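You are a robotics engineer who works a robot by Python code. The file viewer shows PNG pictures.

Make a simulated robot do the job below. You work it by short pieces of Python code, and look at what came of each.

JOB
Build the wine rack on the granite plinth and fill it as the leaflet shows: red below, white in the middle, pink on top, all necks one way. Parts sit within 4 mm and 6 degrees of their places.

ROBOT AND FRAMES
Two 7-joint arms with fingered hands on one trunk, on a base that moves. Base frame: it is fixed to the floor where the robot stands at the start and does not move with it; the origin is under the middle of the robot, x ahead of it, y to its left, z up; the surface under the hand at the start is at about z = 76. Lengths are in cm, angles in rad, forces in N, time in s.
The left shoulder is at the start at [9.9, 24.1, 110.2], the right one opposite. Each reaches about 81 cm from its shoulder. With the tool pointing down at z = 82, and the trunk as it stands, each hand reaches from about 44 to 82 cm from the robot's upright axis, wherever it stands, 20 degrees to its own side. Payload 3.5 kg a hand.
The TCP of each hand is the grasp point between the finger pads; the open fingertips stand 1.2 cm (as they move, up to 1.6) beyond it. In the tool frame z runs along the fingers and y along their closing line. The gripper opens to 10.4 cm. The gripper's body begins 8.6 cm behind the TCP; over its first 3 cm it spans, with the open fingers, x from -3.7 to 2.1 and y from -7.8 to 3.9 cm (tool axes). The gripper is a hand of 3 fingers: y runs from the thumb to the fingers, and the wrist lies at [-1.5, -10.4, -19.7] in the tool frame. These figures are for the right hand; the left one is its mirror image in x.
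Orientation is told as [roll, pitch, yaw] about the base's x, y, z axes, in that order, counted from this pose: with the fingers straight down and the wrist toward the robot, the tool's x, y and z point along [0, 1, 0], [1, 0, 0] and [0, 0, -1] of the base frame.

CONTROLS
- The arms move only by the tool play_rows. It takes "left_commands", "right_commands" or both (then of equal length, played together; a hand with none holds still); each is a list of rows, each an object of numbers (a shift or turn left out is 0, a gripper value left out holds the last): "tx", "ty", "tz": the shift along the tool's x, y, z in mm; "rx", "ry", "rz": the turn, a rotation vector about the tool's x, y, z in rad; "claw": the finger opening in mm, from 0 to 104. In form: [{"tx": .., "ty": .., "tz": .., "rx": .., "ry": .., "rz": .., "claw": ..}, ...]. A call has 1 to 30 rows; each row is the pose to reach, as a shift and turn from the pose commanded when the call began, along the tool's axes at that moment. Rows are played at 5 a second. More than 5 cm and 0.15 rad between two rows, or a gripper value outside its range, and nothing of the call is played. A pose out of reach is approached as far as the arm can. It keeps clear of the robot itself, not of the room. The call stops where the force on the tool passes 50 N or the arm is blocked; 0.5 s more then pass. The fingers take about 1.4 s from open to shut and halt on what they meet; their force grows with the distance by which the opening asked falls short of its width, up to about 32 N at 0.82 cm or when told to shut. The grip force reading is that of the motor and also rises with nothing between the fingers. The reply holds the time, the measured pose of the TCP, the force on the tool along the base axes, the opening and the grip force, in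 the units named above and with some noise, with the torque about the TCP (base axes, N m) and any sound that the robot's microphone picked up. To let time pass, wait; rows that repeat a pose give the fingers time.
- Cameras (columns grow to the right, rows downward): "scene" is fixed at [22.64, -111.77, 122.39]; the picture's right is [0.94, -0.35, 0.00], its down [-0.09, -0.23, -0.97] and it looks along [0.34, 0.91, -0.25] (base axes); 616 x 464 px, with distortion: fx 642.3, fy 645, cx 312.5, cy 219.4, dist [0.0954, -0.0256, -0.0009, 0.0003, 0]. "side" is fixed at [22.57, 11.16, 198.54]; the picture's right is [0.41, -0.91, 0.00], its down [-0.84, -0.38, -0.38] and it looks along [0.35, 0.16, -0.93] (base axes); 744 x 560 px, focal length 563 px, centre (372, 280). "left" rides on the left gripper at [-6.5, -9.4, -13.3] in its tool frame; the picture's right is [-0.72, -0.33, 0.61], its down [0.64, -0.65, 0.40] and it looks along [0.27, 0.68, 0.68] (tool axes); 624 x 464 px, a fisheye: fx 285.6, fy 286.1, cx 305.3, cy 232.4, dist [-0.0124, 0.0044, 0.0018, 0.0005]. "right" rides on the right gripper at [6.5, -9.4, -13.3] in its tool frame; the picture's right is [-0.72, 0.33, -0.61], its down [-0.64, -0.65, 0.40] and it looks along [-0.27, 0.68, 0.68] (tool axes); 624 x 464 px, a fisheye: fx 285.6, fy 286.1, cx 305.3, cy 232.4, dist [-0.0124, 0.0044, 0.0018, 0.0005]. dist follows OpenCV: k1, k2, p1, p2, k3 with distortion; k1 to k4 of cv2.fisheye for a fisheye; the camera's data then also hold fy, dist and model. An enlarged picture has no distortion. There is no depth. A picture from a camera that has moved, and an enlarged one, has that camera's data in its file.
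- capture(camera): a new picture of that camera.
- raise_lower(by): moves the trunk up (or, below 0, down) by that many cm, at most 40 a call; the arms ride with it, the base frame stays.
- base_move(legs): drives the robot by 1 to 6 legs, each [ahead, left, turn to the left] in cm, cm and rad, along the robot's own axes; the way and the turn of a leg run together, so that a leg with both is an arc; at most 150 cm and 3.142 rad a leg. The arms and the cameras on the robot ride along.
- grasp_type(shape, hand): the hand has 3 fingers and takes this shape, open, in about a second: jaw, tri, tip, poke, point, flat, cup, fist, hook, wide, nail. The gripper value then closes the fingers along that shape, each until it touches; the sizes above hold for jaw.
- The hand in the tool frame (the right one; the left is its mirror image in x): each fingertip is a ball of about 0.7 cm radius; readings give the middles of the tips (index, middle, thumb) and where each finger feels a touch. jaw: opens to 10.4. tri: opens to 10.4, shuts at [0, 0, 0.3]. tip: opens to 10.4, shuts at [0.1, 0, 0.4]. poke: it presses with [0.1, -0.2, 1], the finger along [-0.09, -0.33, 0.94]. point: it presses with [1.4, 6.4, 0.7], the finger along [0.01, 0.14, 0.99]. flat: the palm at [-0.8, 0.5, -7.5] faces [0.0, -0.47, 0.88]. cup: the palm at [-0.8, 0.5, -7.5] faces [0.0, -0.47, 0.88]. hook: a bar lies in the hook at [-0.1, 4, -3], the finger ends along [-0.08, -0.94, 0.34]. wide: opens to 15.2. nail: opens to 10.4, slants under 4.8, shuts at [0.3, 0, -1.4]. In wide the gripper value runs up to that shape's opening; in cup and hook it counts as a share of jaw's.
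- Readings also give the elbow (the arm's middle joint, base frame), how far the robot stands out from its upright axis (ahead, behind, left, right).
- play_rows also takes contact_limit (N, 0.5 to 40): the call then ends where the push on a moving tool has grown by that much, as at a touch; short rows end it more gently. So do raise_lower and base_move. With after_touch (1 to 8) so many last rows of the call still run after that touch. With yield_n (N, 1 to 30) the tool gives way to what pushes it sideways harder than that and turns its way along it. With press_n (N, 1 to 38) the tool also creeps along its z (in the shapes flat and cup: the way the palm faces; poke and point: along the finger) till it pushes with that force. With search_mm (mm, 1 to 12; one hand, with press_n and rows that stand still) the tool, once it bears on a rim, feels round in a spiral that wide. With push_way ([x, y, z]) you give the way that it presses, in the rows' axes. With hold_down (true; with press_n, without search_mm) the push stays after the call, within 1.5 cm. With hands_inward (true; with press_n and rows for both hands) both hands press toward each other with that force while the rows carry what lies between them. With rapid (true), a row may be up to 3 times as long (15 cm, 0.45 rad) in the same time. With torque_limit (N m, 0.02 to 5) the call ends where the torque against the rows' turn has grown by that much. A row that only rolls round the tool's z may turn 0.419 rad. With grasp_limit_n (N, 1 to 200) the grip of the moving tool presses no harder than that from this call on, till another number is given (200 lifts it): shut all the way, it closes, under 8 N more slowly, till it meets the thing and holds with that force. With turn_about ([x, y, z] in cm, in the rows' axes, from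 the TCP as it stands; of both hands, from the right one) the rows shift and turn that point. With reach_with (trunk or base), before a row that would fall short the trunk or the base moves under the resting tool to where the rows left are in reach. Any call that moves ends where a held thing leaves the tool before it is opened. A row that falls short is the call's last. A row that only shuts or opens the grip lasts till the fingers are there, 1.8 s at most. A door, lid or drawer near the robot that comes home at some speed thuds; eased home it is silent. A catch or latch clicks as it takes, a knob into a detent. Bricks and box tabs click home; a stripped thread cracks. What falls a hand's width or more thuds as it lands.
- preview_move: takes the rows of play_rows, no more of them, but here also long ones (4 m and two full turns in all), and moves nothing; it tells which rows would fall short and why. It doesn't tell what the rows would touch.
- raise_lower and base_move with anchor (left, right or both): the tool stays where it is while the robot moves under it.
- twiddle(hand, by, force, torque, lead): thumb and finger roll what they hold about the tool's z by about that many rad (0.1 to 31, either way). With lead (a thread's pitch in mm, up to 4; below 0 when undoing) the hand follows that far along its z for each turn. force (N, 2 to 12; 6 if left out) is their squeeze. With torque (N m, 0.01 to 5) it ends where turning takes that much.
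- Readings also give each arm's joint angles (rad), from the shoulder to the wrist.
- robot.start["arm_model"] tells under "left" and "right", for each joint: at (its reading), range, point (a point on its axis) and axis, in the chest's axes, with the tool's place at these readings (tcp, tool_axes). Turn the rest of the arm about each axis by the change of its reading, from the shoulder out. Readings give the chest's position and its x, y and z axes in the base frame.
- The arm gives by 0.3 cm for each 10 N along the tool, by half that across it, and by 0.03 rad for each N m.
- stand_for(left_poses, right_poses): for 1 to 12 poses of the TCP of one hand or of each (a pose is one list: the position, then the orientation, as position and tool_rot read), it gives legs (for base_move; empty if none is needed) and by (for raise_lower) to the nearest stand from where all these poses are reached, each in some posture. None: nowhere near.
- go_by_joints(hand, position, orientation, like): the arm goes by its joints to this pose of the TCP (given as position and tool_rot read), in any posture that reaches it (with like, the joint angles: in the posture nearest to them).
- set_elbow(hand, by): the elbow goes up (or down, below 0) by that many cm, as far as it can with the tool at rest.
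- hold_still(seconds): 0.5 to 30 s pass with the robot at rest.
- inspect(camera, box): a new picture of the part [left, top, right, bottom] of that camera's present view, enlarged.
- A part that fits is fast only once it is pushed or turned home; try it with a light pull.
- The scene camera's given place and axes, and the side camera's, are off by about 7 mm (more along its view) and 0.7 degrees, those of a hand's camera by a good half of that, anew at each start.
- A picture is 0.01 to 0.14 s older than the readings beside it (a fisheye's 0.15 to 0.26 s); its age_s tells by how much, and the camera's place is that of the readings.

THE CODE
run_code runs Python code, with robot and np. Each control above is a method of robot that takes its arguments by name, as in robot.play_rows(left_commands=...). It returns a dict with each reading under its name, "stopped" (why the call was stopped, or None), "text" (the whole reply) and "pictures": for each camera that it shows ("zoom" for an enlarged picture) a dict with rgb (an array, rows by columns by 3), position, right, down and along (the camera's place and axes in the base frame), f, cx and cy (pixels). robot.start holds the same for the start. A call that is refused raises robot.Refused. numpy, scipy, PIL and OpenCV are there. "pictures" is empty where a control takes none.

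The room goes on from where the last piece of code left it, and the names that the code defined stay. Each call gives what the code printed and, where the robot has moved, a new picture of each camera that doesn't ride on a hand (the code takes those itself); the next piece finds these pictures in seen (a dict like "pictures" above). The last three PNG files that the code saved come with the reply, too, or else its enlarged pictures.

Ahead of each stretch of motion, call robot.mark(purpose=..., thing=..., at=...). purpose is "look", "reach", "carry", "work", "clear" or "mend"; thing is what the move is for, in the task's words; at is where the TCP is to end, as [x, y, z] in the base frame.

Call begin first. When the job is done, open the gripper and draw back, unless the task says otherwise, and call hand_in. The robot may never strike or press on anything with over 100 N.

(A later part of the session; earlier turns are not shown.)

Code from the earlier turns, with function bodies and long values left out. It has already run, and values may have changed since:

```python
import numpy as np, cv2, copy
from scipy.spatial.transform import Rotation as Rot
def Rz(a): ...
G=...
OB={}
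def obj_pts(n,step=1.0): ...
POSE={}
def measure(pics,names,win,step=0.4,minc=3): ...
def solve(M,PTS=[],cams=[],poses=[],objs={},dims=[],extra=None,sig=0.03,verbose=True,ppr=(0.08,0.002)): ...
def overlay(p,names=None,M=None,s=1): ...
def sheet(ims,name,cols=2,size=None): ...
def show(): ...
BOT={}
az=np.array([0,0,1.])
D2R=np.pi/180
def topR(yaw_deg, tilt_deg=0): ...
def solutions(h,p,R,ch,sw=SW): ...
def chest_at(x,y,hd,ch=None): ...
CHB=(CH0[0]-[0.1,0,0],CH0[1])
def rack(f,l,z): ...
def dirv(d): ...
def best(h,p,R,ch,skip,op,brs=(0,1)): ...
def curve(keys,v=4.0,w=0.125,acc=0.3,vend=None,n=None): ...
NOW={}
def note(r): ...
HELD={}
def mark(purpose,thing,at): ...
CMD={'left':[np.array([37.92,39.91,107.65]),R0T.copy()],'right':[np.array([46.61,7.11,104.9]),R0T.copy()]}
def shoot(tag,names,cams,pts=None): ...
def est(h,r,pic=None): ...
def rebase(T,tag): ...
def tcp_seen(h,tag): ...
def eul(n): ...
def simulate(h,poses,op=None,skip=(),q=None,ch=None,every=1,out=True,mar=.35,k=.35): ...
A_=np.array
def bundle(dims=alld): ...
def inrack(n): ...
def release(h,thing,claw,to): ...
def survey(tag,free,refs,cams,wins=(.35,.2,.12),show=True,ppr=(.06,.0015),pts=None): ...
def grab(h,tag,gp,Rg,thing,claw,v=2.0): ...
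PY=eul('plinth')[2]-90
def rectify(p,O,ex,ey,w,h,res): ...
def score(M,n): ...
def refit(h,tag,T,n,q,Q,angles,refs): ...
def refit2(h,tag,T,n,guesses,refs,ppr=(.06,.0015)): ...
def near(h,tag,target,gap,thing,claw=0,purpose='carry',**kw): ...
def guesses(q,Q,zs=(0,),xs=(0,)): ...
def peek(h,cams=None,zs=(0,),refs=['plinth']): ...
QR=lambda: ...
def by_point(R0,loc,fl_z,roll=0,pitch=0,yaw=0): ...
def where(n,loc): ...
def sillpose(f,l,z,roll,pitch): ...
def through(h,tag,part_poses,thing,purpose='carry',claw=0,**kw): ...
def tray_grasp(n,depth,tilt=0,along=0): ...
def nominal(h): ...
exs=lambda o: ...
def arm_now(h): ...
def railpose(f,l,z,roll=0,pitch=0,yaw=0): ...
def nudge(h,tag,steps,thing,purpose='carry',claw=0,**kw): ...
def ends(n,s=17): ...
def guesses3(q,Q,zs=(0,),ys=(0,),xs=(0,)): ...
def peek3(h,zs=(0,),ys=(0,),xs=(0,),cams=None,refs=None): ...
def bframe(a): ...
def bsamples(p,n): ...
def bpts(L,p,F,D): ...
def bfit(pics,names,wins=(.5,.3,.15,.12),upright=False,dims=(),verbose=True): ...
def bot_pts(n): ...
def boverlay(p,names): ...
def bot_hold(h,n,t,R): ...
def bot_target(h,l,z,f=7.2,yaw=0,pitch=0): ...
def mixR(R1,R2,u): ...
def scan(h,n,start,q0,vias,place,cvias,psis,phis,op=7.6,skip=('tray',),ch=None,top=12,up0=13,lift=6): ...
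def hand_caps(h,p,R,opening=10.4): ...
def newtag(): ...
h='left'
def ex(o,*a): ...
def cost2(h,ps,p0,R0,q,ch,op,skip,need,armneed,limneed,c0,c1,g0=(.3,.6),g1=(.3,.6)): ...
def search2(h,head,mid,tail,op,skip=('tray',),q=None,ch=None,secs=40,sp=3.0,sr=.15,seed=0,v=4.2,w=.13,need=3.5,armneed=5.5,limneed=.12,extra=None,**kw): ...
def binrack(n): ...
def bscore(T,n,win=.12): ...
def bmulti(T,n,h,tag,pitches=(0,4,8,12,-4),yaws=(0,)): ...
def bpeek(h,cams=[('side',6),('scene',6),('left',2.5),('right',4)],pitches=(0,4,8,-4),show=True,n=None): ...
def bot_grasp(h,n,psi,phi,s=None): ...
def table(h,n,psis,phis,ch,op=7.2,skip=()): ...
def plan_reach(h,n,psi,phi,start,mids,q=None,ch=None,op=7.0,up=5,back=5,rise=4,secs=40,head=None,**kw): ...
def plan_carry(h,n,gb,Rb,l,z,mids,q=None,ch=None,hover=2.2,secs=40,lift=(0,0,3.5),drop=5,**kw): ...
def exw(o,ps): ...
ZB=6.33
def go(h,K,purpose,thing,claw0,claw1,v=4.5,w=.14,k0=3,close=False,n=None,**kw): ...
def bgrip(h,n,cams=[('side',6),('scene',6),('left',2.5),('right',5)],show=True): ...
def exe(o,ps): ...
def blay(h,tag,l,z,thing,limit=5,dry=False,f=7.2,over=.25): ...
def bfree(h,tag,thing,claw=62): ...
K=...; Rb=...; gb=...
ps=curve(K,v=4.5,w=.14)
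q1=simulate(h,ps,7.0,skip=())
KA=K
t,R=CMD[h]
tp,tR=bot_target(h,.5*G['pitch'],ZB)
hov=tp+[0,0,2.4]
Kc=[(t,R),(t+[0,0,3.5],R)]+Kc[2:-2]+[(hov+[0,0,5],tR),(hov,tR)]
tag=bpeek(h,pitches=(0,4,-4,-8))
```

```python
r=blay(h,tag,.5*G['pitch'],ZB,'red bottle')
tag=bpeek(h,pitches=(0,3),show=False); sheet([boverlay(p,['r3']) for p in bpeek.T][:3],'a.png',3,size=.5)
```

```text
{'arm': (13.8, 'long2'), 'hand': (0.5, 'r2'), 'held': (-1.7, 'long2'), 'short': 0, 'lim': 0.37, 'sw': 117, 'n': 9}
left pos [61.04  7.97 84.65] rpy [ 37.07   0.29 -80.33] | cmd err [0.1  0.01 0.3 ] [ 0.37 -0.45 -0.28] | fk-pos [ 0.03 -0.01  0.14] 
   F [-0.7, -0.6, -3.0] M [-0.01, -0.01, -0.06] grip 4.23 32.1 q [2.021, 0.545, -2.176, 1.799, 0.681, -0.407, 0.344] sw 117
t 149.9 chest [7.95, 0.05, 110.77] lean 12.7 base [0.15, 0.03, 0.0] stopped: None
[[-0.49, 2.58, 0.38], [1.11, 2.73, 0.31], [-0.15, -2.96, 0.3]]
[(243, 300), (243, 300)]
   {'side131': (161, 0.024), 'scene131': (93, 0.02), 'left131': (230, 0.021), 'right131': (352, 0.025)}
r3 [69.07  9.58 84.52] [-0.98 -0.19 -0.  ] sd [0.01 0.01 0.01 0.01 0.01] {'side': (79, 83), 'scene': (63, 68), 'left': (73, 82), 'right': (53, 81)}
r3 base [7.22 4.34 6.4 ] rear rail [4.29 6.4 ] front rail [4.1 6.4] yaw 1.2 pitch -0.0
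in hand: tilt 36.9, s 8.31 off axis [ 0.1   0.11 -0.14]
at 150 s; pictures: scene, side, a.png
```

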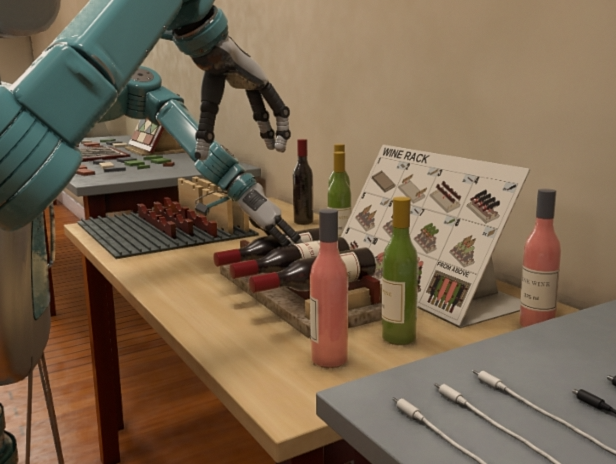

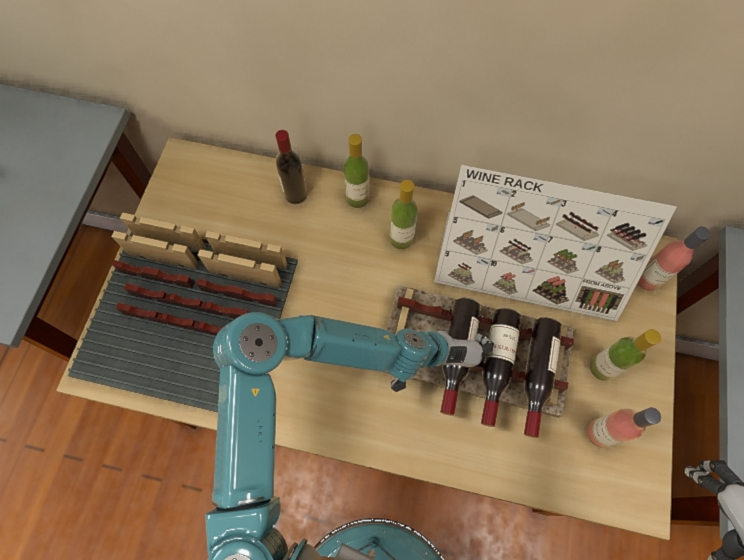

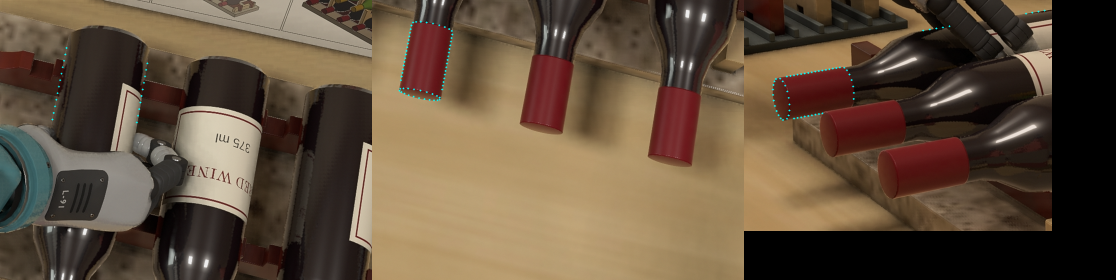

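```python
tag=bfree(h,tag,'red bottle')
sheet([boverlay(p,['r3']) for p in bpeek.T][:3],'a.png',3,size=.5)
print({n:(np.round(OB[n]['p'],2),np.round(eul(n),1),OB[n]['kind'],OB[n].get('zmin')) for n in OB})
print(G)
print(CHB)
```

```text
left pos [60.98  7.97 84.61] rpy [ 36.78   0.23 -80.1 ] | cmd err [ 0.05  0.05 -0.08] [-0.03  0.18  0.15] | fk-pos [ 0.07  0.03 -0.01] 
   F [-0.1, 2.6, 0.6] M [-0.02, 0.03, 0.0] grip 6.23 0.1 q [2.016, 0.545, -2.176, 1.796, 0.679, -0.405, 0.344] sw 117
t 151.4 chest [7.93, 0.06, 110.77] lean 12.7 base [0.15, 0.03, 0.0] stopped: None
[None, [0.95, 5.71, -0.75], None] [[-0.55, 3.81, 0.42], [1.06, 3.69, 0.43], [-0.01, -3.97, 0.31]]
[(219, 292)]
   {'side132': (163, 0.024), 'scene132': (95, 0.018), 'left132': (228, 0.016), 'right132': (338, 0.023)}
r3 [69.12  9.4  84.44] [-0.99 -0.17  0.  ] sd [0.01 0.01 0.01 0.01 0.01] {'side': (85, 90), 'scene': (61, 67), 'left': (65, 76), 'right': (53, 83)}
r3 base [7.24 4.16 6.33] rear rail [4.17 6.33] front rail [4.18 6.34] yaw -0.1 pitch 0.0
{'sillB': (array([ 65.57, -12.7 ,  76.99]), array([0. , 0. , 9.3]), 'sill', np.float64(78.36475510807746)), 'sillA': (array([59.85, 20.87, 76.96]), array([   0. ,    0. , -170.4]), 'sill', np.float64(78.36475510807746)), 'long1': (array([67.47,  4.85, 78.81]), array([-0.6,  0. , 99.7]), 'long', None), 'long2': (array([58.01,  3.31, 78.82]), array([-0.6,  0. , 99.7]), 'long', None), 'mid1': (array([40.97, 65.76, 76.6 ]), array([  0. ,   0. , 101.1]), 'mid', 77.2), 'mid2': (array([45.59, 66.67, 76.6 ]), array([  0. ,   0. , 101.1]), 'mid', 77.2), 'shortB': (array([48.25, 77.4 , 76.6 ]), array([  0. ,   0. , 101.2]), 'short', 77.2), 'shortA': (array([52.16, 57.76, 76.6 ]), array([  0. ,   0. , 101.1]), 'short', 77.2), 'panB1': (array([52.86, 78.34, 76.6 ]), array([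  0. ,   0. , 101.2]), 'panel', 77.2), 'panA1': (array([56.78, 58.67, 76.6 ]), array([  0. ,   0. , 101.1]), 'panel', 77.2), 'panB2': (array([57.47, 79.25, 76.6 ]), array([  0. ,   0. , 101.1]), 'panel', 77.2), 'panA2': (array([61.39, 59.59, 76.6 ]), array([  0. ,   0. , 101.1]), 'panel', 77.2), 'plinth': (array([62.68,  4.09, 78.11]), array([ 0. ,  0. , 99.6]), 'plinth', None)}
{'t': np.float64(1.3881408651529152), 'nw': np.float64(1.545069758610106), 'pitch': np.float64(8.518237324077315), 'Lp': np.float64(17.003934685339857), 'Hs': np.float64(4.154472889008528), 'ds': np.float64(1.2085128265518146), 'Hp': np.float64(9.734277501090851), 'dpb': np.float64(1.1880005042909512), 'dpt': np.float64(1.2491944436136844), 'rs': np.float64(4.80736368645281), 'L4': np.float64(37.98047461456523), 'L3': np.float64(28.488605455962862), 'L2': np.float64(17.933481306163745), 'Hr': np.float64(4.129414371336524), 'drb': np.float64(1.2216268068035452), 'drt': np.float64(1.1586844268850052), 'ss': np.float64(17.041150665273438), 'cw': np.float64(5.138891731544369), 'cd': np.float64(1.4949276312366644), 'PL': np.float64(40.02857575942084), 'PW': np.float64(19.952743145503852), 'sw': np.float64(1.6812140177834454), 'sl': np.float64(17.182985769343876)}
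(array([  7.8 ,  -0.  , 110.71]), array([[ 0.98,  0.  ,  0.22],
       [ 0.  ,  1.  ,  0.  ],
       [-0.22,  0.  ,  0.98]]))
at 151 s; pictures: scene, side, a.png
```

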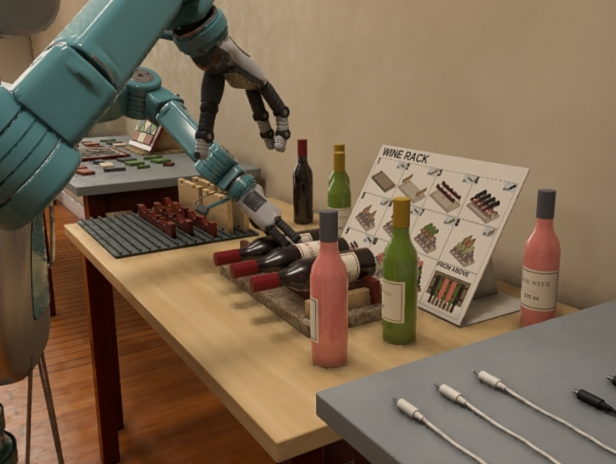

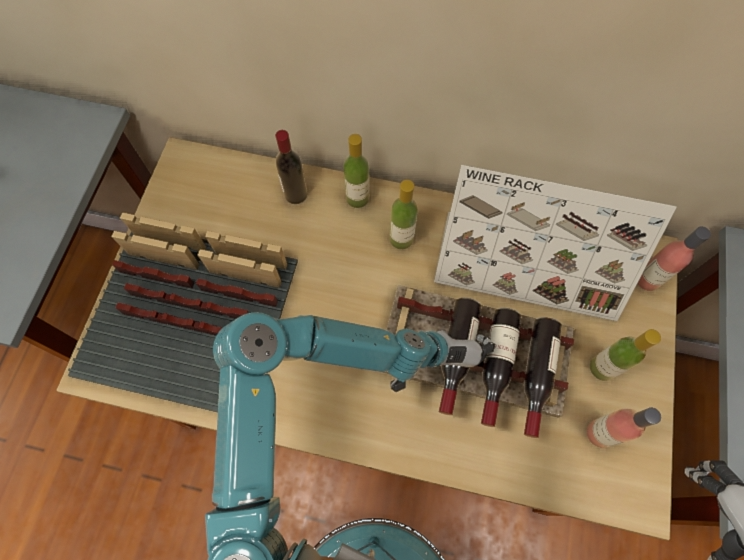

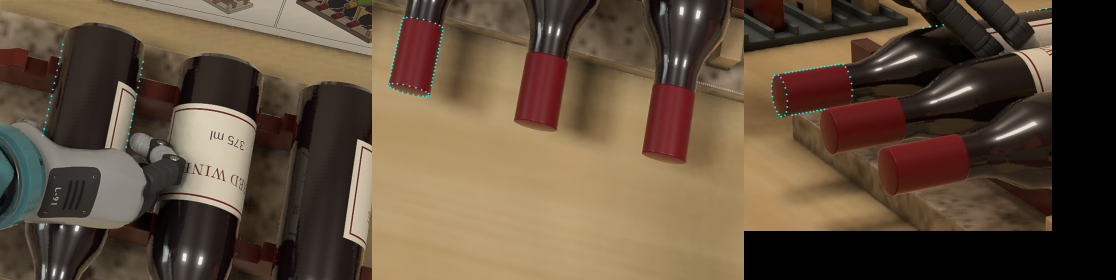

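```python
def bot_target(h,l,z,f=7.2,yaw=0,pitch=0,roll=0):
    """TCP pose that lays the held bottle at this place; roll>0 lifts the fingers' side"""
    n,q,Q=HELD[h]; a=Q[:,2]; y=A_([0,1.,0]); y=y-(y@a)*a; y/=np.linalg.norm(y)
    aw=QR()@Rot.from_euler('yz',[pitch,yaw],degrees=True).as_matrix()@A_([-1.,0,0]); yw=np.cross(aw,az)*(-1 if h=='left' else 1); yw/=np.linalg.norm(yw)
    yw=np.cos(roll*D2R)*yw+np.sin(roll*D2R)*np.cross(aw,yw)*np.sign(np.cross(aw,yw)[2])
    R=np.stack([aw,yw,np.cross(aw,yw)],1)@np.stack([a,y,np.cross(a,y)],1).T
    return rack(f,l,z)-R@q,R
def bplace(h,l,z,phi=38,roll=0):
    old=HELD.get(h); gb,Rb=bot_grasp(h,'g1',0,phi); bot_hold(h,'g1',gb,Rb); out=bot_target(h,l,z,roll=roll); HELD.pop(h)
    if old: HELD[h]=old
    return out
def wd(h,p,R,ch):
    s=solutions(h,p,R,ch); return np.nan if s is None else s['d']
P_=G['pitch']
tasks=[('r4 0',"left",*bot_grasp('left','r4',0,38)),('r4 put','left',*bplace('left',1.5*P_,ZB,roll=10))]
for n in ('panA1','panA2','panB1','panB2'):
    tasks.append((n,'left',*tray_grasp(n,.9,0)))
tasks.append(('panB2 t20','left',*tray_grasp('panB2',.9,20))); tasks.append(('panB2 t-20','left',*tray_grasp('panB2',.9,-20)))
for l,z in ((P_,11.3),(-P_,11.3),(P_/2,20.5),(-P_/2,20.5)): tasks.append(('pan put %.0f'%l,'left',rack(0,l,z),topR(PY-90,0)))
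for n in ('mid1','mid2','shortA','shortB'): tasks.append((n,'left',*tray_grasp(n,.9,0)))
for f,z in ((4.8,13),(-4.8,13),(4.8,22.2),(-4.8,22.2)): tasks.append(('rail put %.0f %.0f'%(f,z),'left',rack(f,0,z),topR(PY,0)))
tasks+=[('g2 -30','left',*bot_grasp('left','g2',-30,38)),('g1 -10','left',*bot_grasp('left','g1',-10,38)),('g put 0','left',*bplace('left',0,15.5)),('g put L','left',*bplace('left',P_,15.5,roll=10)),
 ('g3 60','right',*bot_grasp('right','g3',60,38)),('g put R','right',*bplace('right',-P_,15.5,roll=10)),('p1 70','right',*bot_grasp('right','p1',70,38)),('p2 20','right',*bot_grasp('right','p2',20,38)),('p put L','right',*bplace('right',P_/2,24.7)),('p put R','right',*bplace('right',-P_/2,24.7,roll=10))]
stands=[(0,0,0),(8,0,0),(12,0,0),(10,5,0),(11,8,0),(8,8,-8),(6,10,-10),(10,10,5)]
print(' '*16,*['%12s'%str(s).replace(' ','') for s in stands])
for nm,hh,p,R_ in tasks: print('%-16s'%nm,*['%12.1f'%wd(hh,p,R_,chest_at(*s)) for s in stands])
```

```text
(0,0,0)      (8,0,0)     (12,0,0)     (10,5,0)     (11,8,0)     (8,8,-8)   (6,10,-10)    (10,10,5)
r4 0                      nan         55.2         51.8         51.5         49.6         49.9         50.5         51.6
r4 put                   38.2         30.7         27.0         28.7         28.1         27.6         28.9         31.4
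panA1                    50.2         44.7         42.3         39.7         36.8         37.8         37.5         37.3
panA2                    54.2         48.5         45.8         43.5         40.8         41.7         41.5         41.5
panB1                     nan          nan         57.8         53.9         50.8         52.2         51.3         49.8
panB2                     nan          nan          nan         56.8         53.7         55.0         54.3         53.0
panB2 t20                 nan         57.1         55.1         51.9         48.8         50.0         49.4         48.5
panB2 t-20                nan          nan          nan          nan          nan          nan          nan         58.1
pan put 9                51.3         43.3         39.3         41.7         41.2         40.7         42.2         45.0
pan put -9               57.0         49.4         45.7         49.7         50.2         49.2         51.0         54.3
pan put 4                52.8         45.0         41.1         43.9         43.8         43.1         44.7         47.6
pan put -4               55.7         48.1         44.3         47.9         48.2         47.3         49.1         52.2
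mid1                     47.3         44.4         43.4         39.2         36.2         37.6         36.5         34.7
mid2                     50.3         46.7         45.4         41.5         38.5         39.8         38.9         37.4
shortA                   47.2         42.3         40.1         37.2         34.4         35.4         35.1         34.5
shortB                    nan         57.5         56.2         52.2         49.1         50.5         49.5         47.8
rail put 5 13            51.0         43.7         40.1         44.4         45.3         44.2         46.1         49.5
rail put -5 13           43.1         36.3         33.2         38.0         39.4         38.1         40.0         43.6
rail put 5 22            51.9         44.7         41.3         45.5         46.4         45.3         47.1         50.5
rail put -5 22           44.2         37.6         34.6         39.2         40.6         39.3         41.2         44.6
g2 -30                   54.3         46.7         42.9         44.5         43.7         43.4         44.6         46.9
g1 -10                    nan         54.9         51.2         52.1         50.8         50.7         51.7         53.6
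g put 0                  40.6         33.0         29.3         33.4         34.1         33.0         34.9         38.3
g put L                  37.0         29.1         25.1         27.7         27.5         26.8         28.4         31.4
g3 60                    46.5         39.2         35.6         38.7         39.0         44.1         47.3         39.4
g put R                  44.5         36.6         32.6         34.3         33.5         39.8         42.8         32.8
p1 70                    37.4         31.0         28.1         32.2         33.5         37.1         40.2         34.9
p2 20                     nan          nan         56.3          nan         57.6          nan          nan         57.0
p put L                  47.0         40.1         36.8         36.1         34.1         40.3         42.5         32.2
p put R                  45.0         37.3         33.5         34.5         33.3         39.6         42.4         32.3
at 151 s; pictures: none, as the robot has not moved
```

```python
chN=chest_at(11,8,3)
for nm,hh,p,R_ in tasks:
    if hh=='left': print('%-16s'%nm,best(hh,p,R_,chN,tuple(BOT)+tuple(OB),5))
table(h,'r4',range(-40,50,10),(30,38,46),chN)
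```

```text
r4 0             (6.7, np.float64(50.56382881572666), {0: [(-15, 105)], 1: [(-15, 10), (105, 130)]})
r4 put           (6.8, np.float64(29.299047996042216), {0: [(40, 125)], 1: [(40, 60)]})
panA1            (6.9, np.float64(37.383818300622906), {0: [(10, 90)], 1: [(55, 90)]})
panA2            (6.9, np.float64(41.40295980640206), {0: [(-15, 100)], 1: [(55, 100)]})
panB1            (6.9, np.float64(50.94976795430038), {0: [(-15, 95)], 1: [(-5, 95)]})
panB2            (6.9, np.float64(53.969040199676805), {0: [(-15, 110)], 1: [(-5, 110)]})
panB2 t20        (6.8, np.float64(49.18717215219526), {0: [(-15, 100)], 1: [(15, 55)]})
panB2 t-20       None
pan put 9        (12.2, np.float64(42.59182137324904), {0: [(15, 135)], 1: [(15, 140)]})
pan put -9       (12.2, np.float64(51.5757834874242), {0: [(25, 135)], 1: [(25, 150)]})
pan put 4        (20.9, np.float64(45.11182596755363), {0: [(25, 130)], 1: [(25, 145)]})
pan put -4       (21.1, np.float64(49.57898687299184), {0: [(20, 135)], 1: [(20, 155)]})
mid1             (1.3, np.float64(36.10411866781329), {0: [(10, 90)], 1: [(10, 45)]})
mid2             (1.3, np.float64(38.56092010636617), {0: [(15, 90), (175, 175)], 1: [(15, 40), (175, 175)]})
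shortA           (1.3, np.float64(34.85707443833075), {0: [(25, 95)], 1: [(60, 95)]})
shortB           (1.3, np.float64(49.11629505055864), {0: [(-15, 100), (175, 175)], 1: [(-10, 100), (175, 175)]})
rail put 5 13    (10.8, np.float64(46.64287637721742), {0: [(45, 155)], 1: [(55, 155)]})
rail put -5 13   (13.9, np.float64(40.620919633115115), {0: [(80, 155)], 1: [(80, 155)]})
rail put 5 22    (15.3, np.float64(47.65262047039732), {0: [(70, 165)], 1: [(70, 165)]})
rail put -5 22   (23.1, np.float64(41.77646984601906), {0: [(90, 165)], 1: [(90, 165)]})
g2 -30           (6.5, np.float64(44.9237220590567), {0: [(-15, 100)], 1: [(-15, -15), (125, 130)]})
g1 -10           (6.4, np.float64(51.95129255406337), {0: [(-15, 105)], 1: [(-15, 15), (100, 135)]})
g put 0          (16.1, np.float64(35.45816814843644), {0: [(5, 165)], 1: [(30, 50), (90, 155)]})
g put L          (15.9, np.float64(28.827011445124956), {0: [(15, 140)], 1: [(15, 50), (90, 115)]})
r4 phi 30 psi 0 hand 2.1 d 50.1 {0: [(-15, -15), (70, 90), (130, 130)], 1: [(-15, -15)]}
r4 phi 30 psi 10 hand 3.6 d 51.2 {0: [(-15, 20), (55, 80), (135, 135)], 1: [(-15, 20), (115, 135)]}
r4 phi 30 psi 20 hand 5.5 d 53.0 {0: [(-15, 75), (135, 135)], 1: [(-15, 45), (105, 135)]}
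r4 phi 30 psi 30 hand 4.2 d 55.4 {0: [(-15, 65)], 1: [(-15, 45), (100, 135)]}
r4 phi 38 psi -40 hand 4.3 d 53.6 {0: [(-15, 130)], 1: [(-15, 130)]}
r4 phi 38 psi -30 hand 3.9 d 51.8 {0: [(20, 120)], 1: [(20, 115)]}
r4 phi 38 psi -20 hand 3.8 d 50.6 {0: [(25, 115)]}
r4 phi 38 psi -10 hand 3.9 d 50.2 {0: [(-15, -15), (30, 110)], 1: [(110, 130)]}
r4 phi 38 psi 0 hand 4.3 d 50.6 {0: [(-15, 105)], 1: [(-15, 10), (105, 130)]}
r4 phi 38 psi 10 hand 5.4 d 51.7 {0: [(-15, 100)], 1: [(-15, 25), (100, 130)]}
r4 phi 38 psi 20 hand 5.0 d 53.5 {0: [(-15, 95)], 1: [(-15, 35), (95, 135)]}
r4 phi 38 psi 30 hand 2.8 d 55.9 {0: [(-15, 90)], 1: [(-15, 35), (90, 135)]}
r4 phi 46 psi -40 hand 6.3 d 53.6 {0: [(-15, 130)], 1: [(0, 130)]}
r4 phi 46 psi -30 hand 6.0 d 52.0 {0: [(-15, 130)], 1: [(25, 130)]}
r4 phi 46 psi -20 hand 5.8 d 51.1 {0: [(-15, 130)], 1: [(60, 130)]}
r4 phi 46 psi -10 hand 5.9 d 51.0 {0: [(-15, 130)], 1: [(-15, -15), (80, 130)]}
r4 phi 46 psi 0 hand 6.3 d 51.5 {0: [(-15, 130)], 1: [(-15, 5), (85, 130)]}
r4 phi 46 psi 10 hand 5.3 d 52.8 {0: [(-15, 125)], 1: [(-15, 20), (85, 135)]}
r4 phi 46 psi 20 hand 3.4 d 54.6 {0: [(-15, 120)], 1: [(-15, 25), (85, 135)]}
at 151 s; pictures: none, as the robot has not moved
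```

```python
ST=(11,8,3); PSI,PHI=-22,43
gb,Rb=bot_grasp(h,'r4',PSI,PHI); Wp=gb-dirv(PSI)*8+[0,0,7]
b0=A_([*NOW['robot x, y, heading'][:2],0]); Rh=Rz(ST[2]*D2R)
X=Rh.T@(Wp-b0-[ST[0],ST[1],0])+b0; RX=Rh.T@Rb; print(X)
t,R=CMD[h]; left=QR()[:,1]
head=[(t,R),(t+[0,0,5.5]+left*.35,R)]
mid=[(A_([60,18,97.]),mixR(R,RX,.3)),(A_([61,38,98.]),mixR(R,RX,.75))]
K=search2(h,head,mid,[(X+[-1,-3,1.5],RX),(X,RX)],7.0,secs=50,limneed=.2,v=4.5,w=.14,extra=exw)
ps=curve(K,v=4.5,w=.14); q1=simulate(h,ps,7.0,skip=()); print(simulate.W); KA=K
chN=chest_at(ST[0]+b0[0],ST[1]+b0[1],ST[2])
ps2=curve([(Wp,Rb),(gb-dirv(PSI)*4+[0,0,2.5],Rb),(gb,Rb)],v=2.6); q2=simulate(h,ps2,7.6,q=q1,ch=chN); 
bot_hold(h,'r4',gb,Rb); tp,tR=bot_target(h,1.5*P_,ZB,roll=10); hov=tp+[0,0,2.4]
mid=[(A_(m[:3],float),mixR(Rb,tR,m[3])) for m in [(76,54,96,.1),(66,38,100,.5),(60,22,97,.85)]]
Kc=search2(h,[(gb,Rb),(gb+[0,0,3.5],Rb)],mid,[(hov+[0,0,5],tR),(hov,tR)],5.2,q=q2,ch=chN,secs=50,v=4.0,w=.125,extra=exw)
simulate(h,curve(Kc,v=4.0,w=.125),5.2,q=q2,ch=chN,every=2); print(simulate.W); HELD.pop(h)
```

```text
[66.07 50.07 91.57]
cost 8.0 -> 7.6 in 65 rounds {'hand': -0.2, 'held': 99, 'arm': 12.3, 'body': 15.1} {'hand': 5.1, 'held': 99, 'arm': 15.6, 'body': 21.8}
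   via [64.3 15.7 95.5] [ 14. -18. -33.]
   via [65.2 31.1 95.2] [-27. -12.  23.]
1 [60.9  8.1 85.2] sw 117 [ 2.04  0.55 -2.18  1.81  0.7  -0.41  0.34] (12.8, 'r3') (-0.0, 'r2') 
2 [61.   8.4 87.2] sw 118 [ 2.1   0.56 -2.19  1.83  0.76 -0.41  0.34] (14.5, 'r3') (0.7, 'r3') 
3 [61.4  9.3 89.6] sw 117 [ 2.14  0.6  -2.18  1.85  0.82 -0.43  0.38] (16.6, 'r3') (1.9, 'r3') 
4 [61.9 10.5 91.3] sw 114 [ 2.15  0.64 -2.14  1.86  0.83 -0.48  0.46] (18.1, 'r3') (3.3, 'r3') 
5 [62.4 11.6 92.4] sw 112 [ 2.14  0.68 -2.09  1.87  0.83 -0.53  0.55] (19.1, 'r3') (4.4, 'r3') 
6 [62.9 12.7 93.2] sw 109 [ 2.12  0.72 -2.05  1.87  0.82 -0.58  0.65] (19.9, 'r3') (5.4, 'r3') 
7 [63.3 14.  93.9] sw 107 [ 2.1   0.75 -2.01  1.87  0.81 -0.62  0.74] (20.7, 'r3') (6.4, 'r3') 
8 [63.7 15.4 94.4] sw 105 [ 2.09  0.79 -1.97  1.87  0.8  -0.66  0.84] (21.4, 'r3') (7.5, 'r3') 
9 [64.  16.9 94.8] sw 104 [ 2.07  0.83 -1.94  1.88  0.79 -0.69  0.93] (21.8, 'long2') (8.7, 'r3') 
10 [64.3 18.6 95.1] sw 102 [ 2.05  0.87 -1.92  1.88  0.79 -0.72  1.03] (22.0, 'long2') (10.0, 'r3') 
11 [64.5 20.4 95.3] sw 101 [ 2.03  0.92 -1.89  1.88  0.78 -0.74  1.12] (22.2, 'long2') (10.1, 'long1') 
12 [64.7 22.3 95.4] sw 99 [ 2.02  0.96 -1.87  1.88  0.78 -0.75  1.2 ] (22.4, 'long2') (10.1, 'long1') 
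13 [64.8 24.3 95.3] sw 98 [ 2.    1.01 -1.85  1.87  0.78 -0.76  1.29] (22.6, 'long2') (10.2, 'long1') 
14 [64.9 26.3 95.3] sw 97 [ 1.98  1.05 -1.83  1.87  0.78 -0.76  1.38] (22.9, 'long2') (9.7, 'g2') 
15 [65.  28.5 95.2] sw 96 [ 1.96  1.09 -1.81  1.86  0.78 -0.77  1.47] (23.2, 'long2') (9.6, 'g2') 
16 [65.1 30.8 95. ] sw 96 [ 1.93  1.14 -1.79  1.85  0.77 -0.77  1.57] (23.6, 'long2') (9.8, 'g2') 
17 [65.1 33.1 94.8] sw 95 [ 1.91  1.18 -1.78  1.84  0.75 -0.78  1.68] (23.3, 'panA1') (10.4, 'g2') 
18 [65.2 35.6 94.6] sw 95 [ 1.88  1.21 -1.76  1.83  0.72 -0.79  1.79] (22.2, 'panA1') (11.7, 'g2') 
19 [65.1 38.2 94.3] sw 95 [ 1.86  1.25 -1.75  1.82  0.69 -0.79  1.9 ] (21.1, 'panA1') (12.3, 'panA2') 
20 [65.1 40.9 93.9] sw 95 [ 1.83  1.27 -1.74  1.8   0.66 -0.8   2.02] (19.9, 'panA1') (9.7, 'panA2') 
21 [65.2 43.6 93.4] sw 95 [ 1.81  1.29 -1.73  1.76  0.64 -0.8   2.12] (18.8, 'panA1') (7.5, 'panA2') 
22 [65.4 46.1 92.9] sw 96 [ 1.79  1.3  -1.73  1.72  0.63 -0.79  2.2 ] (17.6, 'panA1') (5.9, 'panA2') 
23 [65.6 48.3 92.3] sw 96 [ 1.77  1.3  -1.73  1.66  0.64 -0.76  2.23] (16.5, 'panA1') (5.3, 'panA2') 
24 [65.9 49.6 91.8] sw 97 [ 1.76  1.3  -1.73  1.61  0.64 -0.73  2.23] (15.6, 'panA1') (5.1, 'panA2') 
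25 [66.1 50.1 91.6] sw 97 [ 1.75  1.3  -1.73  1.59  0.65 -0.71  2.23] (15.3, 'panA1') (5.1, 'panA2') 
{'arm': (12.8, 'r3'), 'hand': (-0.0, 'r2'), 'held': (99, ''), 'short': 0, 'lim': 0.37, 'sw': 98, 'n': 25}
1 [74.6 61.3 91.2] sw 98 [ 1.75  1.29 -1.73  1.58  0.64 -0.71  2.24] (11.2, 'panA1') (4.7, 'r4') 
2 [75.4 61.  90.3] sw 98 [ 1.73  1.25 -1.74  1.55  0.62 -0.7   2.26] (10.3, 'panA1') (3.9, 'r4') 
3 [76.7 60.5 88.9] sw 100 [ 1.7   1.2  -1.74  1.49  0.59 -0.68  2.31] (8.8, 'panA1') (2.9, 'r4') 
4 [78.4 59.8 87.3] sw 101 [ 1.66  1.13 -1.74  1.41  0.56 -0.65  2.34] (7.2, 'panA1') (1.7, 'r4') 
5 [79.8 59.2 86. ] sw 101 [ 1.64  1.06 -1.74  1.33  0.55 -0.63  2.37] (6.0, 'panA2') (1.1, 'r4') 
6 [80.9 58.8 85.2] sw 102 [ 1.62  1.02 -1.74  1.27  0.54 -0.61  2.38] (5.1, 'panA2') (0.9, 'r4') 
7 [81.5 58.6 84.7] sw 102 [ 1.61  0.99 -1.74  1.23  0.54 -0.6   2.38] (4.6, 'panA2') (0.8, 'r4') 
8 [81.8 58.5 84.6] sw 102 [ 1.61  0.97 -1.74  1.22  0.54 -0.59  2.38] (4.5, 'panA2') (0.8, 'r4') 
cost 21.9 -> 7.9 in 64 rounds {'hand': 5.1, 'held': -1.1, 'arm': 5.7, 'body': 19.6} {'hand': 1.8, 'held': 1.0, 'arm': 15.5, 'body': 12.9}
   via [78.5 48.3 95.4] [-31. -18.  37.]
   via [70.9 34.  95.3] [  5. -33. -16.]
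   via [68.5 30.7 95.8] [ 11. -33. -26.]
1 [81.8 58.4 85.3] sw 102 [ 1.62  0.98 -1.74  1.23  0.56 -0.61  2.36] (5.2, 'panA2') (5.7, 'panA2') (-0.4, 'table') 
3 [81.  56.2 88.9] sw 100 [ 1.71  1.04 -1.76  1.38  0.56 -0.66  2.25] (8.5, 'panA2') (8.1, 'g1') (3.2, 'table') 
5 [79.6 52.3 91.7] sw 99 [ 1.79  1.09 -1.8   1.56  0.51 -0.69  2.09] (10.9, 'panA1') (7.3, 'g1') (5.4, 'g1') 
7 [78.1 48.4 93.6] sw 99 [ 1.86  1.13 -1.83  1.7   0.46 -0.7   1.94] (12.6, 'panA1') (5.8, 'g1') (4.5, 'g1') 
9 [76.3 44.5 94.7] sw 98 [ 1.91  1.14 -1.86  1.84  0.4  -0.71  1.8 ] (13.9, 'panA1') (5.6, 'g1') (4.5, 'g1') 
11 [74.3 40.5 95.2] sw 99 [ 1.94  1.15 -1.89  1.96  0.34 -0.71  1.66] (15.2, 'panA1') (7.5, 'g1') (4.9, 'g1') 
13 [72.1 36.5 95.4] sw 99 [ 1.97  1.14 -1.93  2.07  0.27 -0.72  1.52] (16.6, 'panA1') (6.2, 'g2') (6.3, 'g2') 
15 [69.6 32.2 95.4] sw 100 [ 2.01  1.12 -1.97  2.18  0.22 -0.72  1.39] (18.4, 'panA1') (6.4, 'g2') (4.6, 'g2') 
17 [66.9 28.2 94.8] sw 102 [ 2.03  1.08 -2.01  2.27  0.17 -0.71  1.25] (20.0, 'panA1') (9.4, 'g2') (4.2, 'g2') 
19 [64.4 24.5 93.9] sw 104 [ 2.06  1.01 -2.07  2.33  0.14 -0.71  1.12] (20.4, 'long2') (9.0, 'long1') (5.7, 'g2') 
21 [61.9 20.8 92.5] sw 107 [ 2.08  0.91 -2.12  2.38  0.12 -0.72  0.99] (19.2, 'long2') (7.7, 'long1') (6.2, 'long1') 
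23 [59.9 17.8 90.2] sw 110 [ 2.07  0.79 -2.17  2.39  0.08 -0.74  0.89] (17.5, 'long2') (5.0, 'r3') (4.2, 'long1') 
25 [59.  16.5 87.4] sw 111 [ 2.    0.72 -2.2   2.37  0.   -0.77  0.86] (15.4, 'long2') (2.2, 'r3') (1.5, 'long2') 
26 [59.  16.4 86.8] sw 111 [ 1.98  0.72 -2.2   2.36 -0.02 -0.77  0.86] (14.9, 'long2') (1.8, 'r3') (0.9, 'long2') 
{'arm': (5.2, 'panA2'), 'hand': (1.8, 'r3'), 'held': (-0.4, 'table'), 'short': 0, 'lim': 0.12, 'sw': 111, 'n': 26}
at 151 s; pictures: none, as the robot has not moved
```

```python
r=go(h,KA,'reach','red bottle',62,78,k0=4)
if r and not r['stopped']:
    mark('reach','red bottle',Wp)
    r=robot.base_move(legs=[[ST[0],ST[1],ST[2]*D2R]]); note(r); print(r['text'])
```

```text
left pos [66.29 49.99 91.49] rpy [-46.75   0.    64.63] | cmd err [ 0.22 -0.08 -0.08] [ 0.1   0.22 -0.37] | fk-pos [-0.09  0.12 -0.06] 
   F [0.3, -1.0, -0.3] M [-0.03, -0.05, -0.01] grip 7.88 0.1 q [1.784, 1.292, -1.765, 1.581, 0.665, -0.703, 2.217] sw 98
t 156.9 chest [7.91, -0.0, 110.58] lean 12.8 base [0.15, 0.03, 0.0] stopped: None
None [[-0.62, 4.61, 0.43], [1.16, 4.61, 0.41], [0.05, -4.63, 0.27]]
clock: 158.7
left_position: [74.08, 61.77, 91.54]
left_tool_rot: [-0.818, 0.004, 1.183]
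left_contact_force: [0.4, 0.2, -0.2]
left_moment: [0.01, 0.0, 0.01]
left_grip_width: 7.88
left_grip_force: 0.0
left_shape: jaw
left_fingertips: [[-0.62, 4.61, 0.43], [1.16, 4.61, 0.41], [0.05, -4.63, 0.27]]
left_joint angles: [1.785, 1.293, -1.765, 1.58, 0.67, -0.7, 2.215]
left_elbow: [28.36, 61.46, 109.21]
right_position: [54.27, -21.59, 110.87]
right_tool_rot: [0.001, -0.002, 0.489]
right_contact_force: [1.2, 0.4, -0.7]
right_moment: [0.0, -0.03, -0.01]
right_grip_width: 10.37
right_grip_force: 0.1
right_shape: jaw
right_fingertips: [[0.65, 5.76, 0.31], [-1.13, 5.94, 0.35], [0.03, -5.89, 0.17]]
right_joint angles: [2.058, 1.389, -1.068, 2.101, -1.342, 1.58, -2.779]
right_elbow: [30.53, -44.02, 113.72]
trunk travel left (down, up): [-20.0, 55.4]
robot x, y, heading: [10.36, 8.04, 0.049]
stands out: [70.1, 24.0, 58.3, 60.1]
chest position: [18.53, 8.64, 110.67]
chest axes: [[0.9739, 0.0527, -0.2207], [-0.054, 0.9985, 0.0002], [0.2204, 0.0117, 0.9753]]
at 159 s; pictures: scene, side
```

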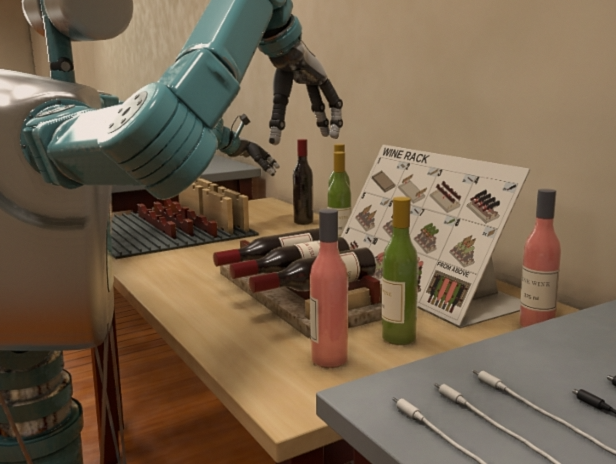

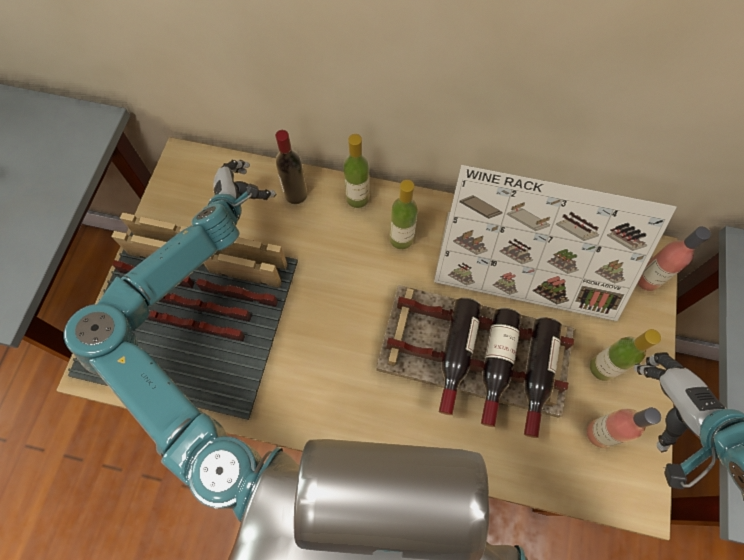

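```python
for hh in ('left','right'): CMD[hh]=list(est(hh,NOW))
tag=newtag()
T=shoot(tag,[],[('right',3)],pts=np.concatenate([obj_pts(n) for n in ('plinth','long1','long2')])); rebase(T,tag)
for win in (.8,.4,.2,.12):
    M=measure(T,bpeek.refs,win); solve(M,poses=['right'+tag],objs={},ppr=(.5,.01),verbose=win<.15)
print(POSE['right'+tag][:3],np.degrees(POSE['right'+tag][3:]))
print({k:np.round(v[:3],2) for k,v in POSE.items() if k.startswith('right') and int(k[5:])>120})
T2=shoot(tag,[],[('left',2.5)],pts=np.concatenate([bot_pts(n) for n in ('r4','g1','g2')])); rebase(T2,tag)
T3=shoot(tag,[],[('side',6),('scene',6)],pts=np.concatenate([bot_pts(n) for n in ('r4','g1','g2')]))
sheet([overlay(p) for p in T][:3]+[boverlay(p,['r4','g1','g2']) for p in T2][:6],'a.png',3,size=.7)
sheet([boverlay(p,['r4','g1','g2']) for p in T3][:9],'b.png',3,size=.7)
```

```text
{'right133': (641, 0.029)}
[ 0.07 -0.08  0.05] [-0.02  0.09  0.04]
{'right122': array([-0.03, -0.04, -0.01]), 'right123': array([-0.03, -0.04, -0.02]), 'right124': array([-0.01, -0.03, -0.01]), 'right126': array([ 0.01, -0.03,  0.03]), 'right127': array([-0.01, -0.02,  0.02]), 'right128': array([-0.  , -0.02,  0.03]), 'right130': array([-0.  , -0.04,  0.02]), 'right131': array([ 0.01, -0.05,  0.02]), 'right132': array([-0.01, -0.03,  0.03]), 'right133': array([ 0.07, -0.08,  0.05])}
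at 159 s; pictures: a.png, b.png
```

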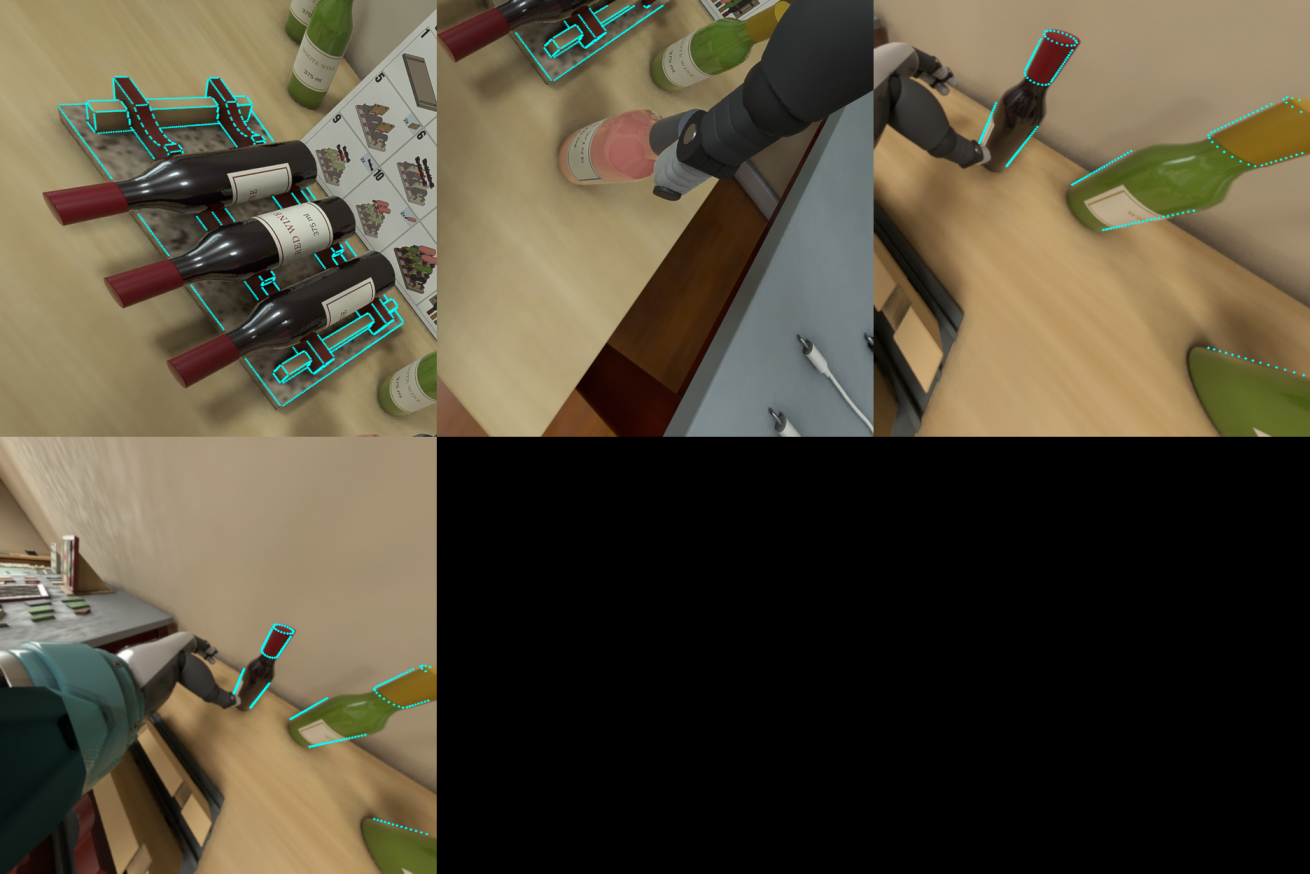

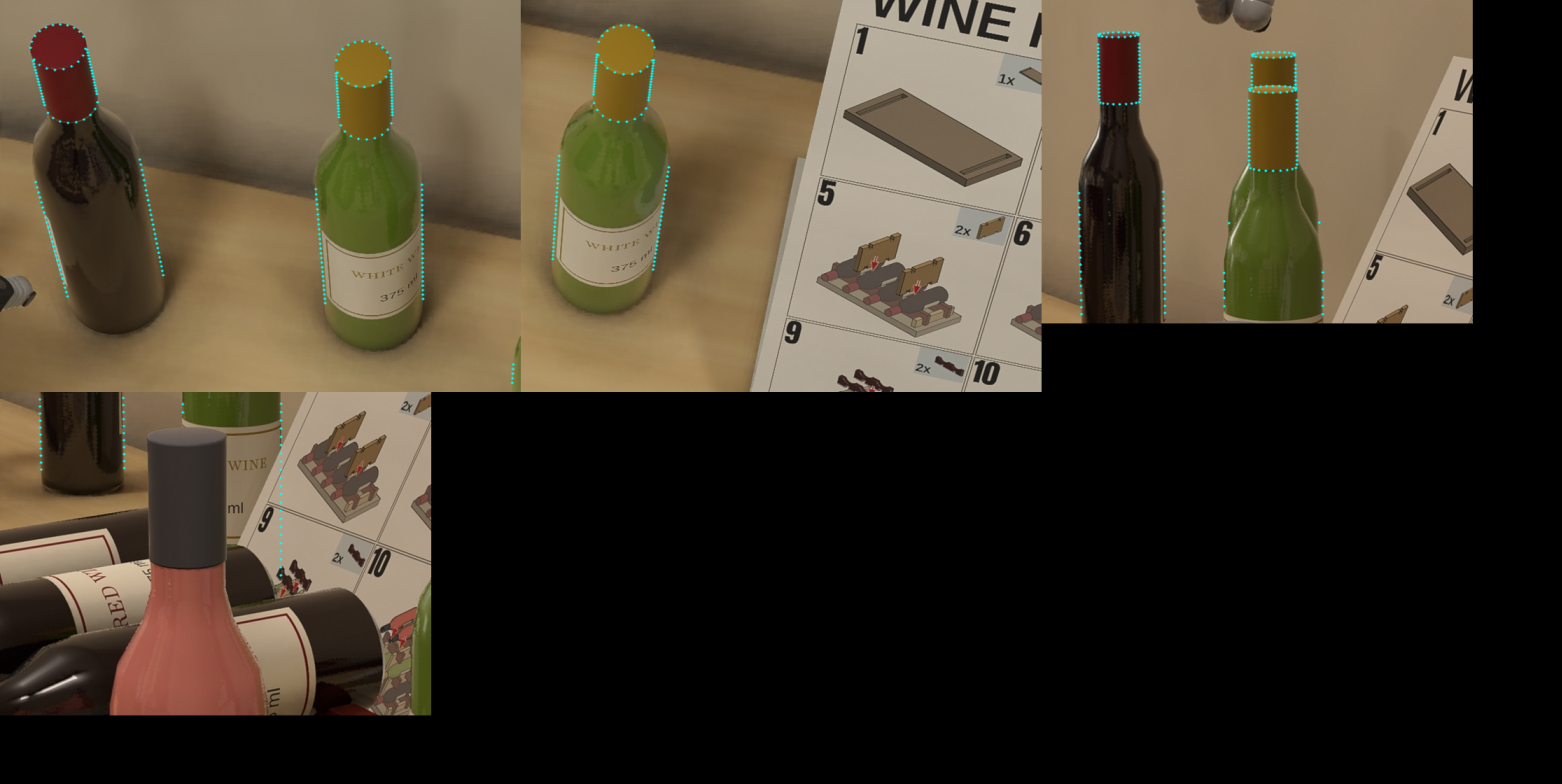

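```python
bfit(T2+T3,['r4','g1','g2'],upright=True,wins=(.4,.2,.12))
CMD[h]=list(tcp_seen(h,tag)); gb,Rb=bot_grasp(h,'r4',PSI,PHI)
K=[tuple(CMD[h]),(gb-dirv(PSI)*4+[0,0,2.5],Rb),(gb,Rb)]
simulate(h,curve(K,v=2.6),7.8,out=False); print(simulate.W)
r=go(h,K,'reach','red bottle',78,78,v=2.6,close=True)
tag=bgrip(h,'r4')
t,R=CMD[h]; tp,tR=bot_target(h,1.5*P_-.06,ZB,roll=10); hov=tp+[0,0,2.4]
Kc=[(t,R),(t+[0,0,3.5],R)]+Kc[2:-2]+[(hov+[0,0,5],tR),(hov,tR)]
simulate(h,curve(Kc,v=4.0,w=.125),5.2,every=2); print(simulate.W)
```

```text
r4 [81.76 58.41 75.82] [0. 0. 1.] sd [0.01 0.01] {'left': (34, 157), 'side': (80, 110), 'scene': (104, 118)}
g1 [87.   43.97 75.82] [0. 0. 1.] sd [0.01 0.01] {'left': (105, 136), 'side': (76, 104), 'scene': (19, 34)}
g2 [81.23 29.72 75.82] [0. 0. 1.] sd [0.01 0.01] {'left': (8, 25), 'side': (97, 115), 'scene': (77, 84)}
{'arm': (4.5, 'panA2'), 'hand': (0.9, 'r4'), 'held': (99, ''), 'short': 0, 'lim': 0.61, 'sw': 103, 'n': 9}
left pos [81.77 58.6  84.68] rpy [-46.87   0.23  67.67] | cmd err [0.01 0.19 0.11] [-0.16  0.21 -0.33] | fk-pos [-0.02  0.04 -0.05] 
   F [-0.1, -0.2, 0.3] M [0.03, -0.03, 0.01] grip 5.07 32.3 q [1.604, 0.96, -1.73, 1.194, 0.569, -0.588, 2.347] sw 102
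t 162.2 chest [18.58, 8.68, 110.67] lean 12.8 base [10.39, 8.06, 0.049] stopped: None
[[-0.52, 2.62, 0.41], [1.15, 2.74, 0.4], [0.09, -3.11, 0.3]] [[-0.57, 3.14, 0.38], [1.16, 3.18, 0.46], [0.05, -3.52, 0.33]]
r4 [81.71 58.41 75.85] [ 0. -0.  1.] sd [0.02 0.02 0.02 0.02 0.02] {'side': (82, 90), 'scene': (93, 109), 'left': (14, 67), 'right': (30, 49)}
in hand: tilt 43.1, s 8.77 off axis [ 0.04  0.17 -0.04] [-0.73 -0.   -0.68]
1 [81.7 58.5 85.4] sw 101 [ 1.62  0.97 -1.73  1.21  0.58 -0.6   2.33] (5.3, 'panA2') (5.8, 'panA2') (-0.4, 'table') 
3 [81.  56.3 88.9] sw 100 [ 1.71  1.03 -1.75  1.36  0.58 -0.66  2.22] (8.6, 'panA2') (8.2, 'g1') (3.2, 'table') 
5 [79.6 52.4 91.8] sw 99 [ 1.79  1.08 -1.78  1.54  0.52 -0.69  2.08] (11.0, 'panA1') (7.2, 'g1') (5.4, 'g1') 
7 [78.  48.5 93.6] sw 98 [ 1.85  1.11 -1.81  1.69  0.47 -0.71  1.93] (12.6, 'panA1') (5.7, 'g1') (4.4, 'g1') 
9 [76.3 44.5 94.7] sw 98 [ 1.9   1.13 -1.84  1.82  0.41 -0.71  1.79] (13.9, 'panA1') (5.5, 'g1') (4.4, 'g1') 
11 [74.3 40.6 95.2] sw 98 [ 1.93  1.13 -1.88  1.94  0.34 -0.71  1.65] (15.2, 'panA1') (7.3, 'g1') (4.8, 'g1') 
13 [72.1 36.5 95.4] sw 99 [ 1.96  1.13 -1.91  2.06  0.28 -0.72  1.52] (16.6, 'panA1') (6.2, 'g2') (6.3, 'g2') 
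15 [69.6 32.2 95.4] sw 100 [ 2.    1.1  -1.95  2.17  0.23 -0.72  1.39] (18.4, 'panA1') (6.4, 'g2') (4.6, 'g2') 
17 [66.9 28.2 94.9] sw 102 [ 2.02  1.06 -2.    2.25  0.18 -0.72  1.25] (20.1, 'panA1') (9.4, 'g2') (4.2, 'g2') 
19 [64.4 24.4 93.9] sw 104 [ 2.05  0.99 -2.06  2.32  0.15 -0.72  1.12] (20.4, 'long2') (9.0, 'long1') (5.7, 'g2') 
21 [62.  20.7 92.6] sw 107 [ 2.07  0.89 -2.11  2.36  0.13 -0.73  0.99] (19.2, 'long2') (7.8, 'long1') (6.1, 'long1') 
23 [59.9 17.5 90.3] sw 110 [ 2.06  0.77 -2.16  2.37  0.09 -0.75  0.89] (17.5, 'long2') (4.9, 'r3') (4.2, 'long1') 
25 [59.  16.2 87.5] sw 111 [ 2.    0.7  -2.18  2.35  0.02 -0.77  0.86] (15.4, 'long2') (2.1, 'r3') (1.5, 'long2') 
26 [59.  16.2 86.9] sw 111 [ 1.98  0.7  -2.19  2.34 -0.   -0.77  0.87] (14.9, 'long2') (1.7, 'r3') (0.9, 'long2') 
{'arm': (5.3, 'panA2'), 'hand': (1.7, 'r3'), 'held': (-0.4, 'table'), 'short': 0, 'lim': 0.14, 'sw': 111, 'n': 26}
at 162 s; pictures: scene, side, a.png
```

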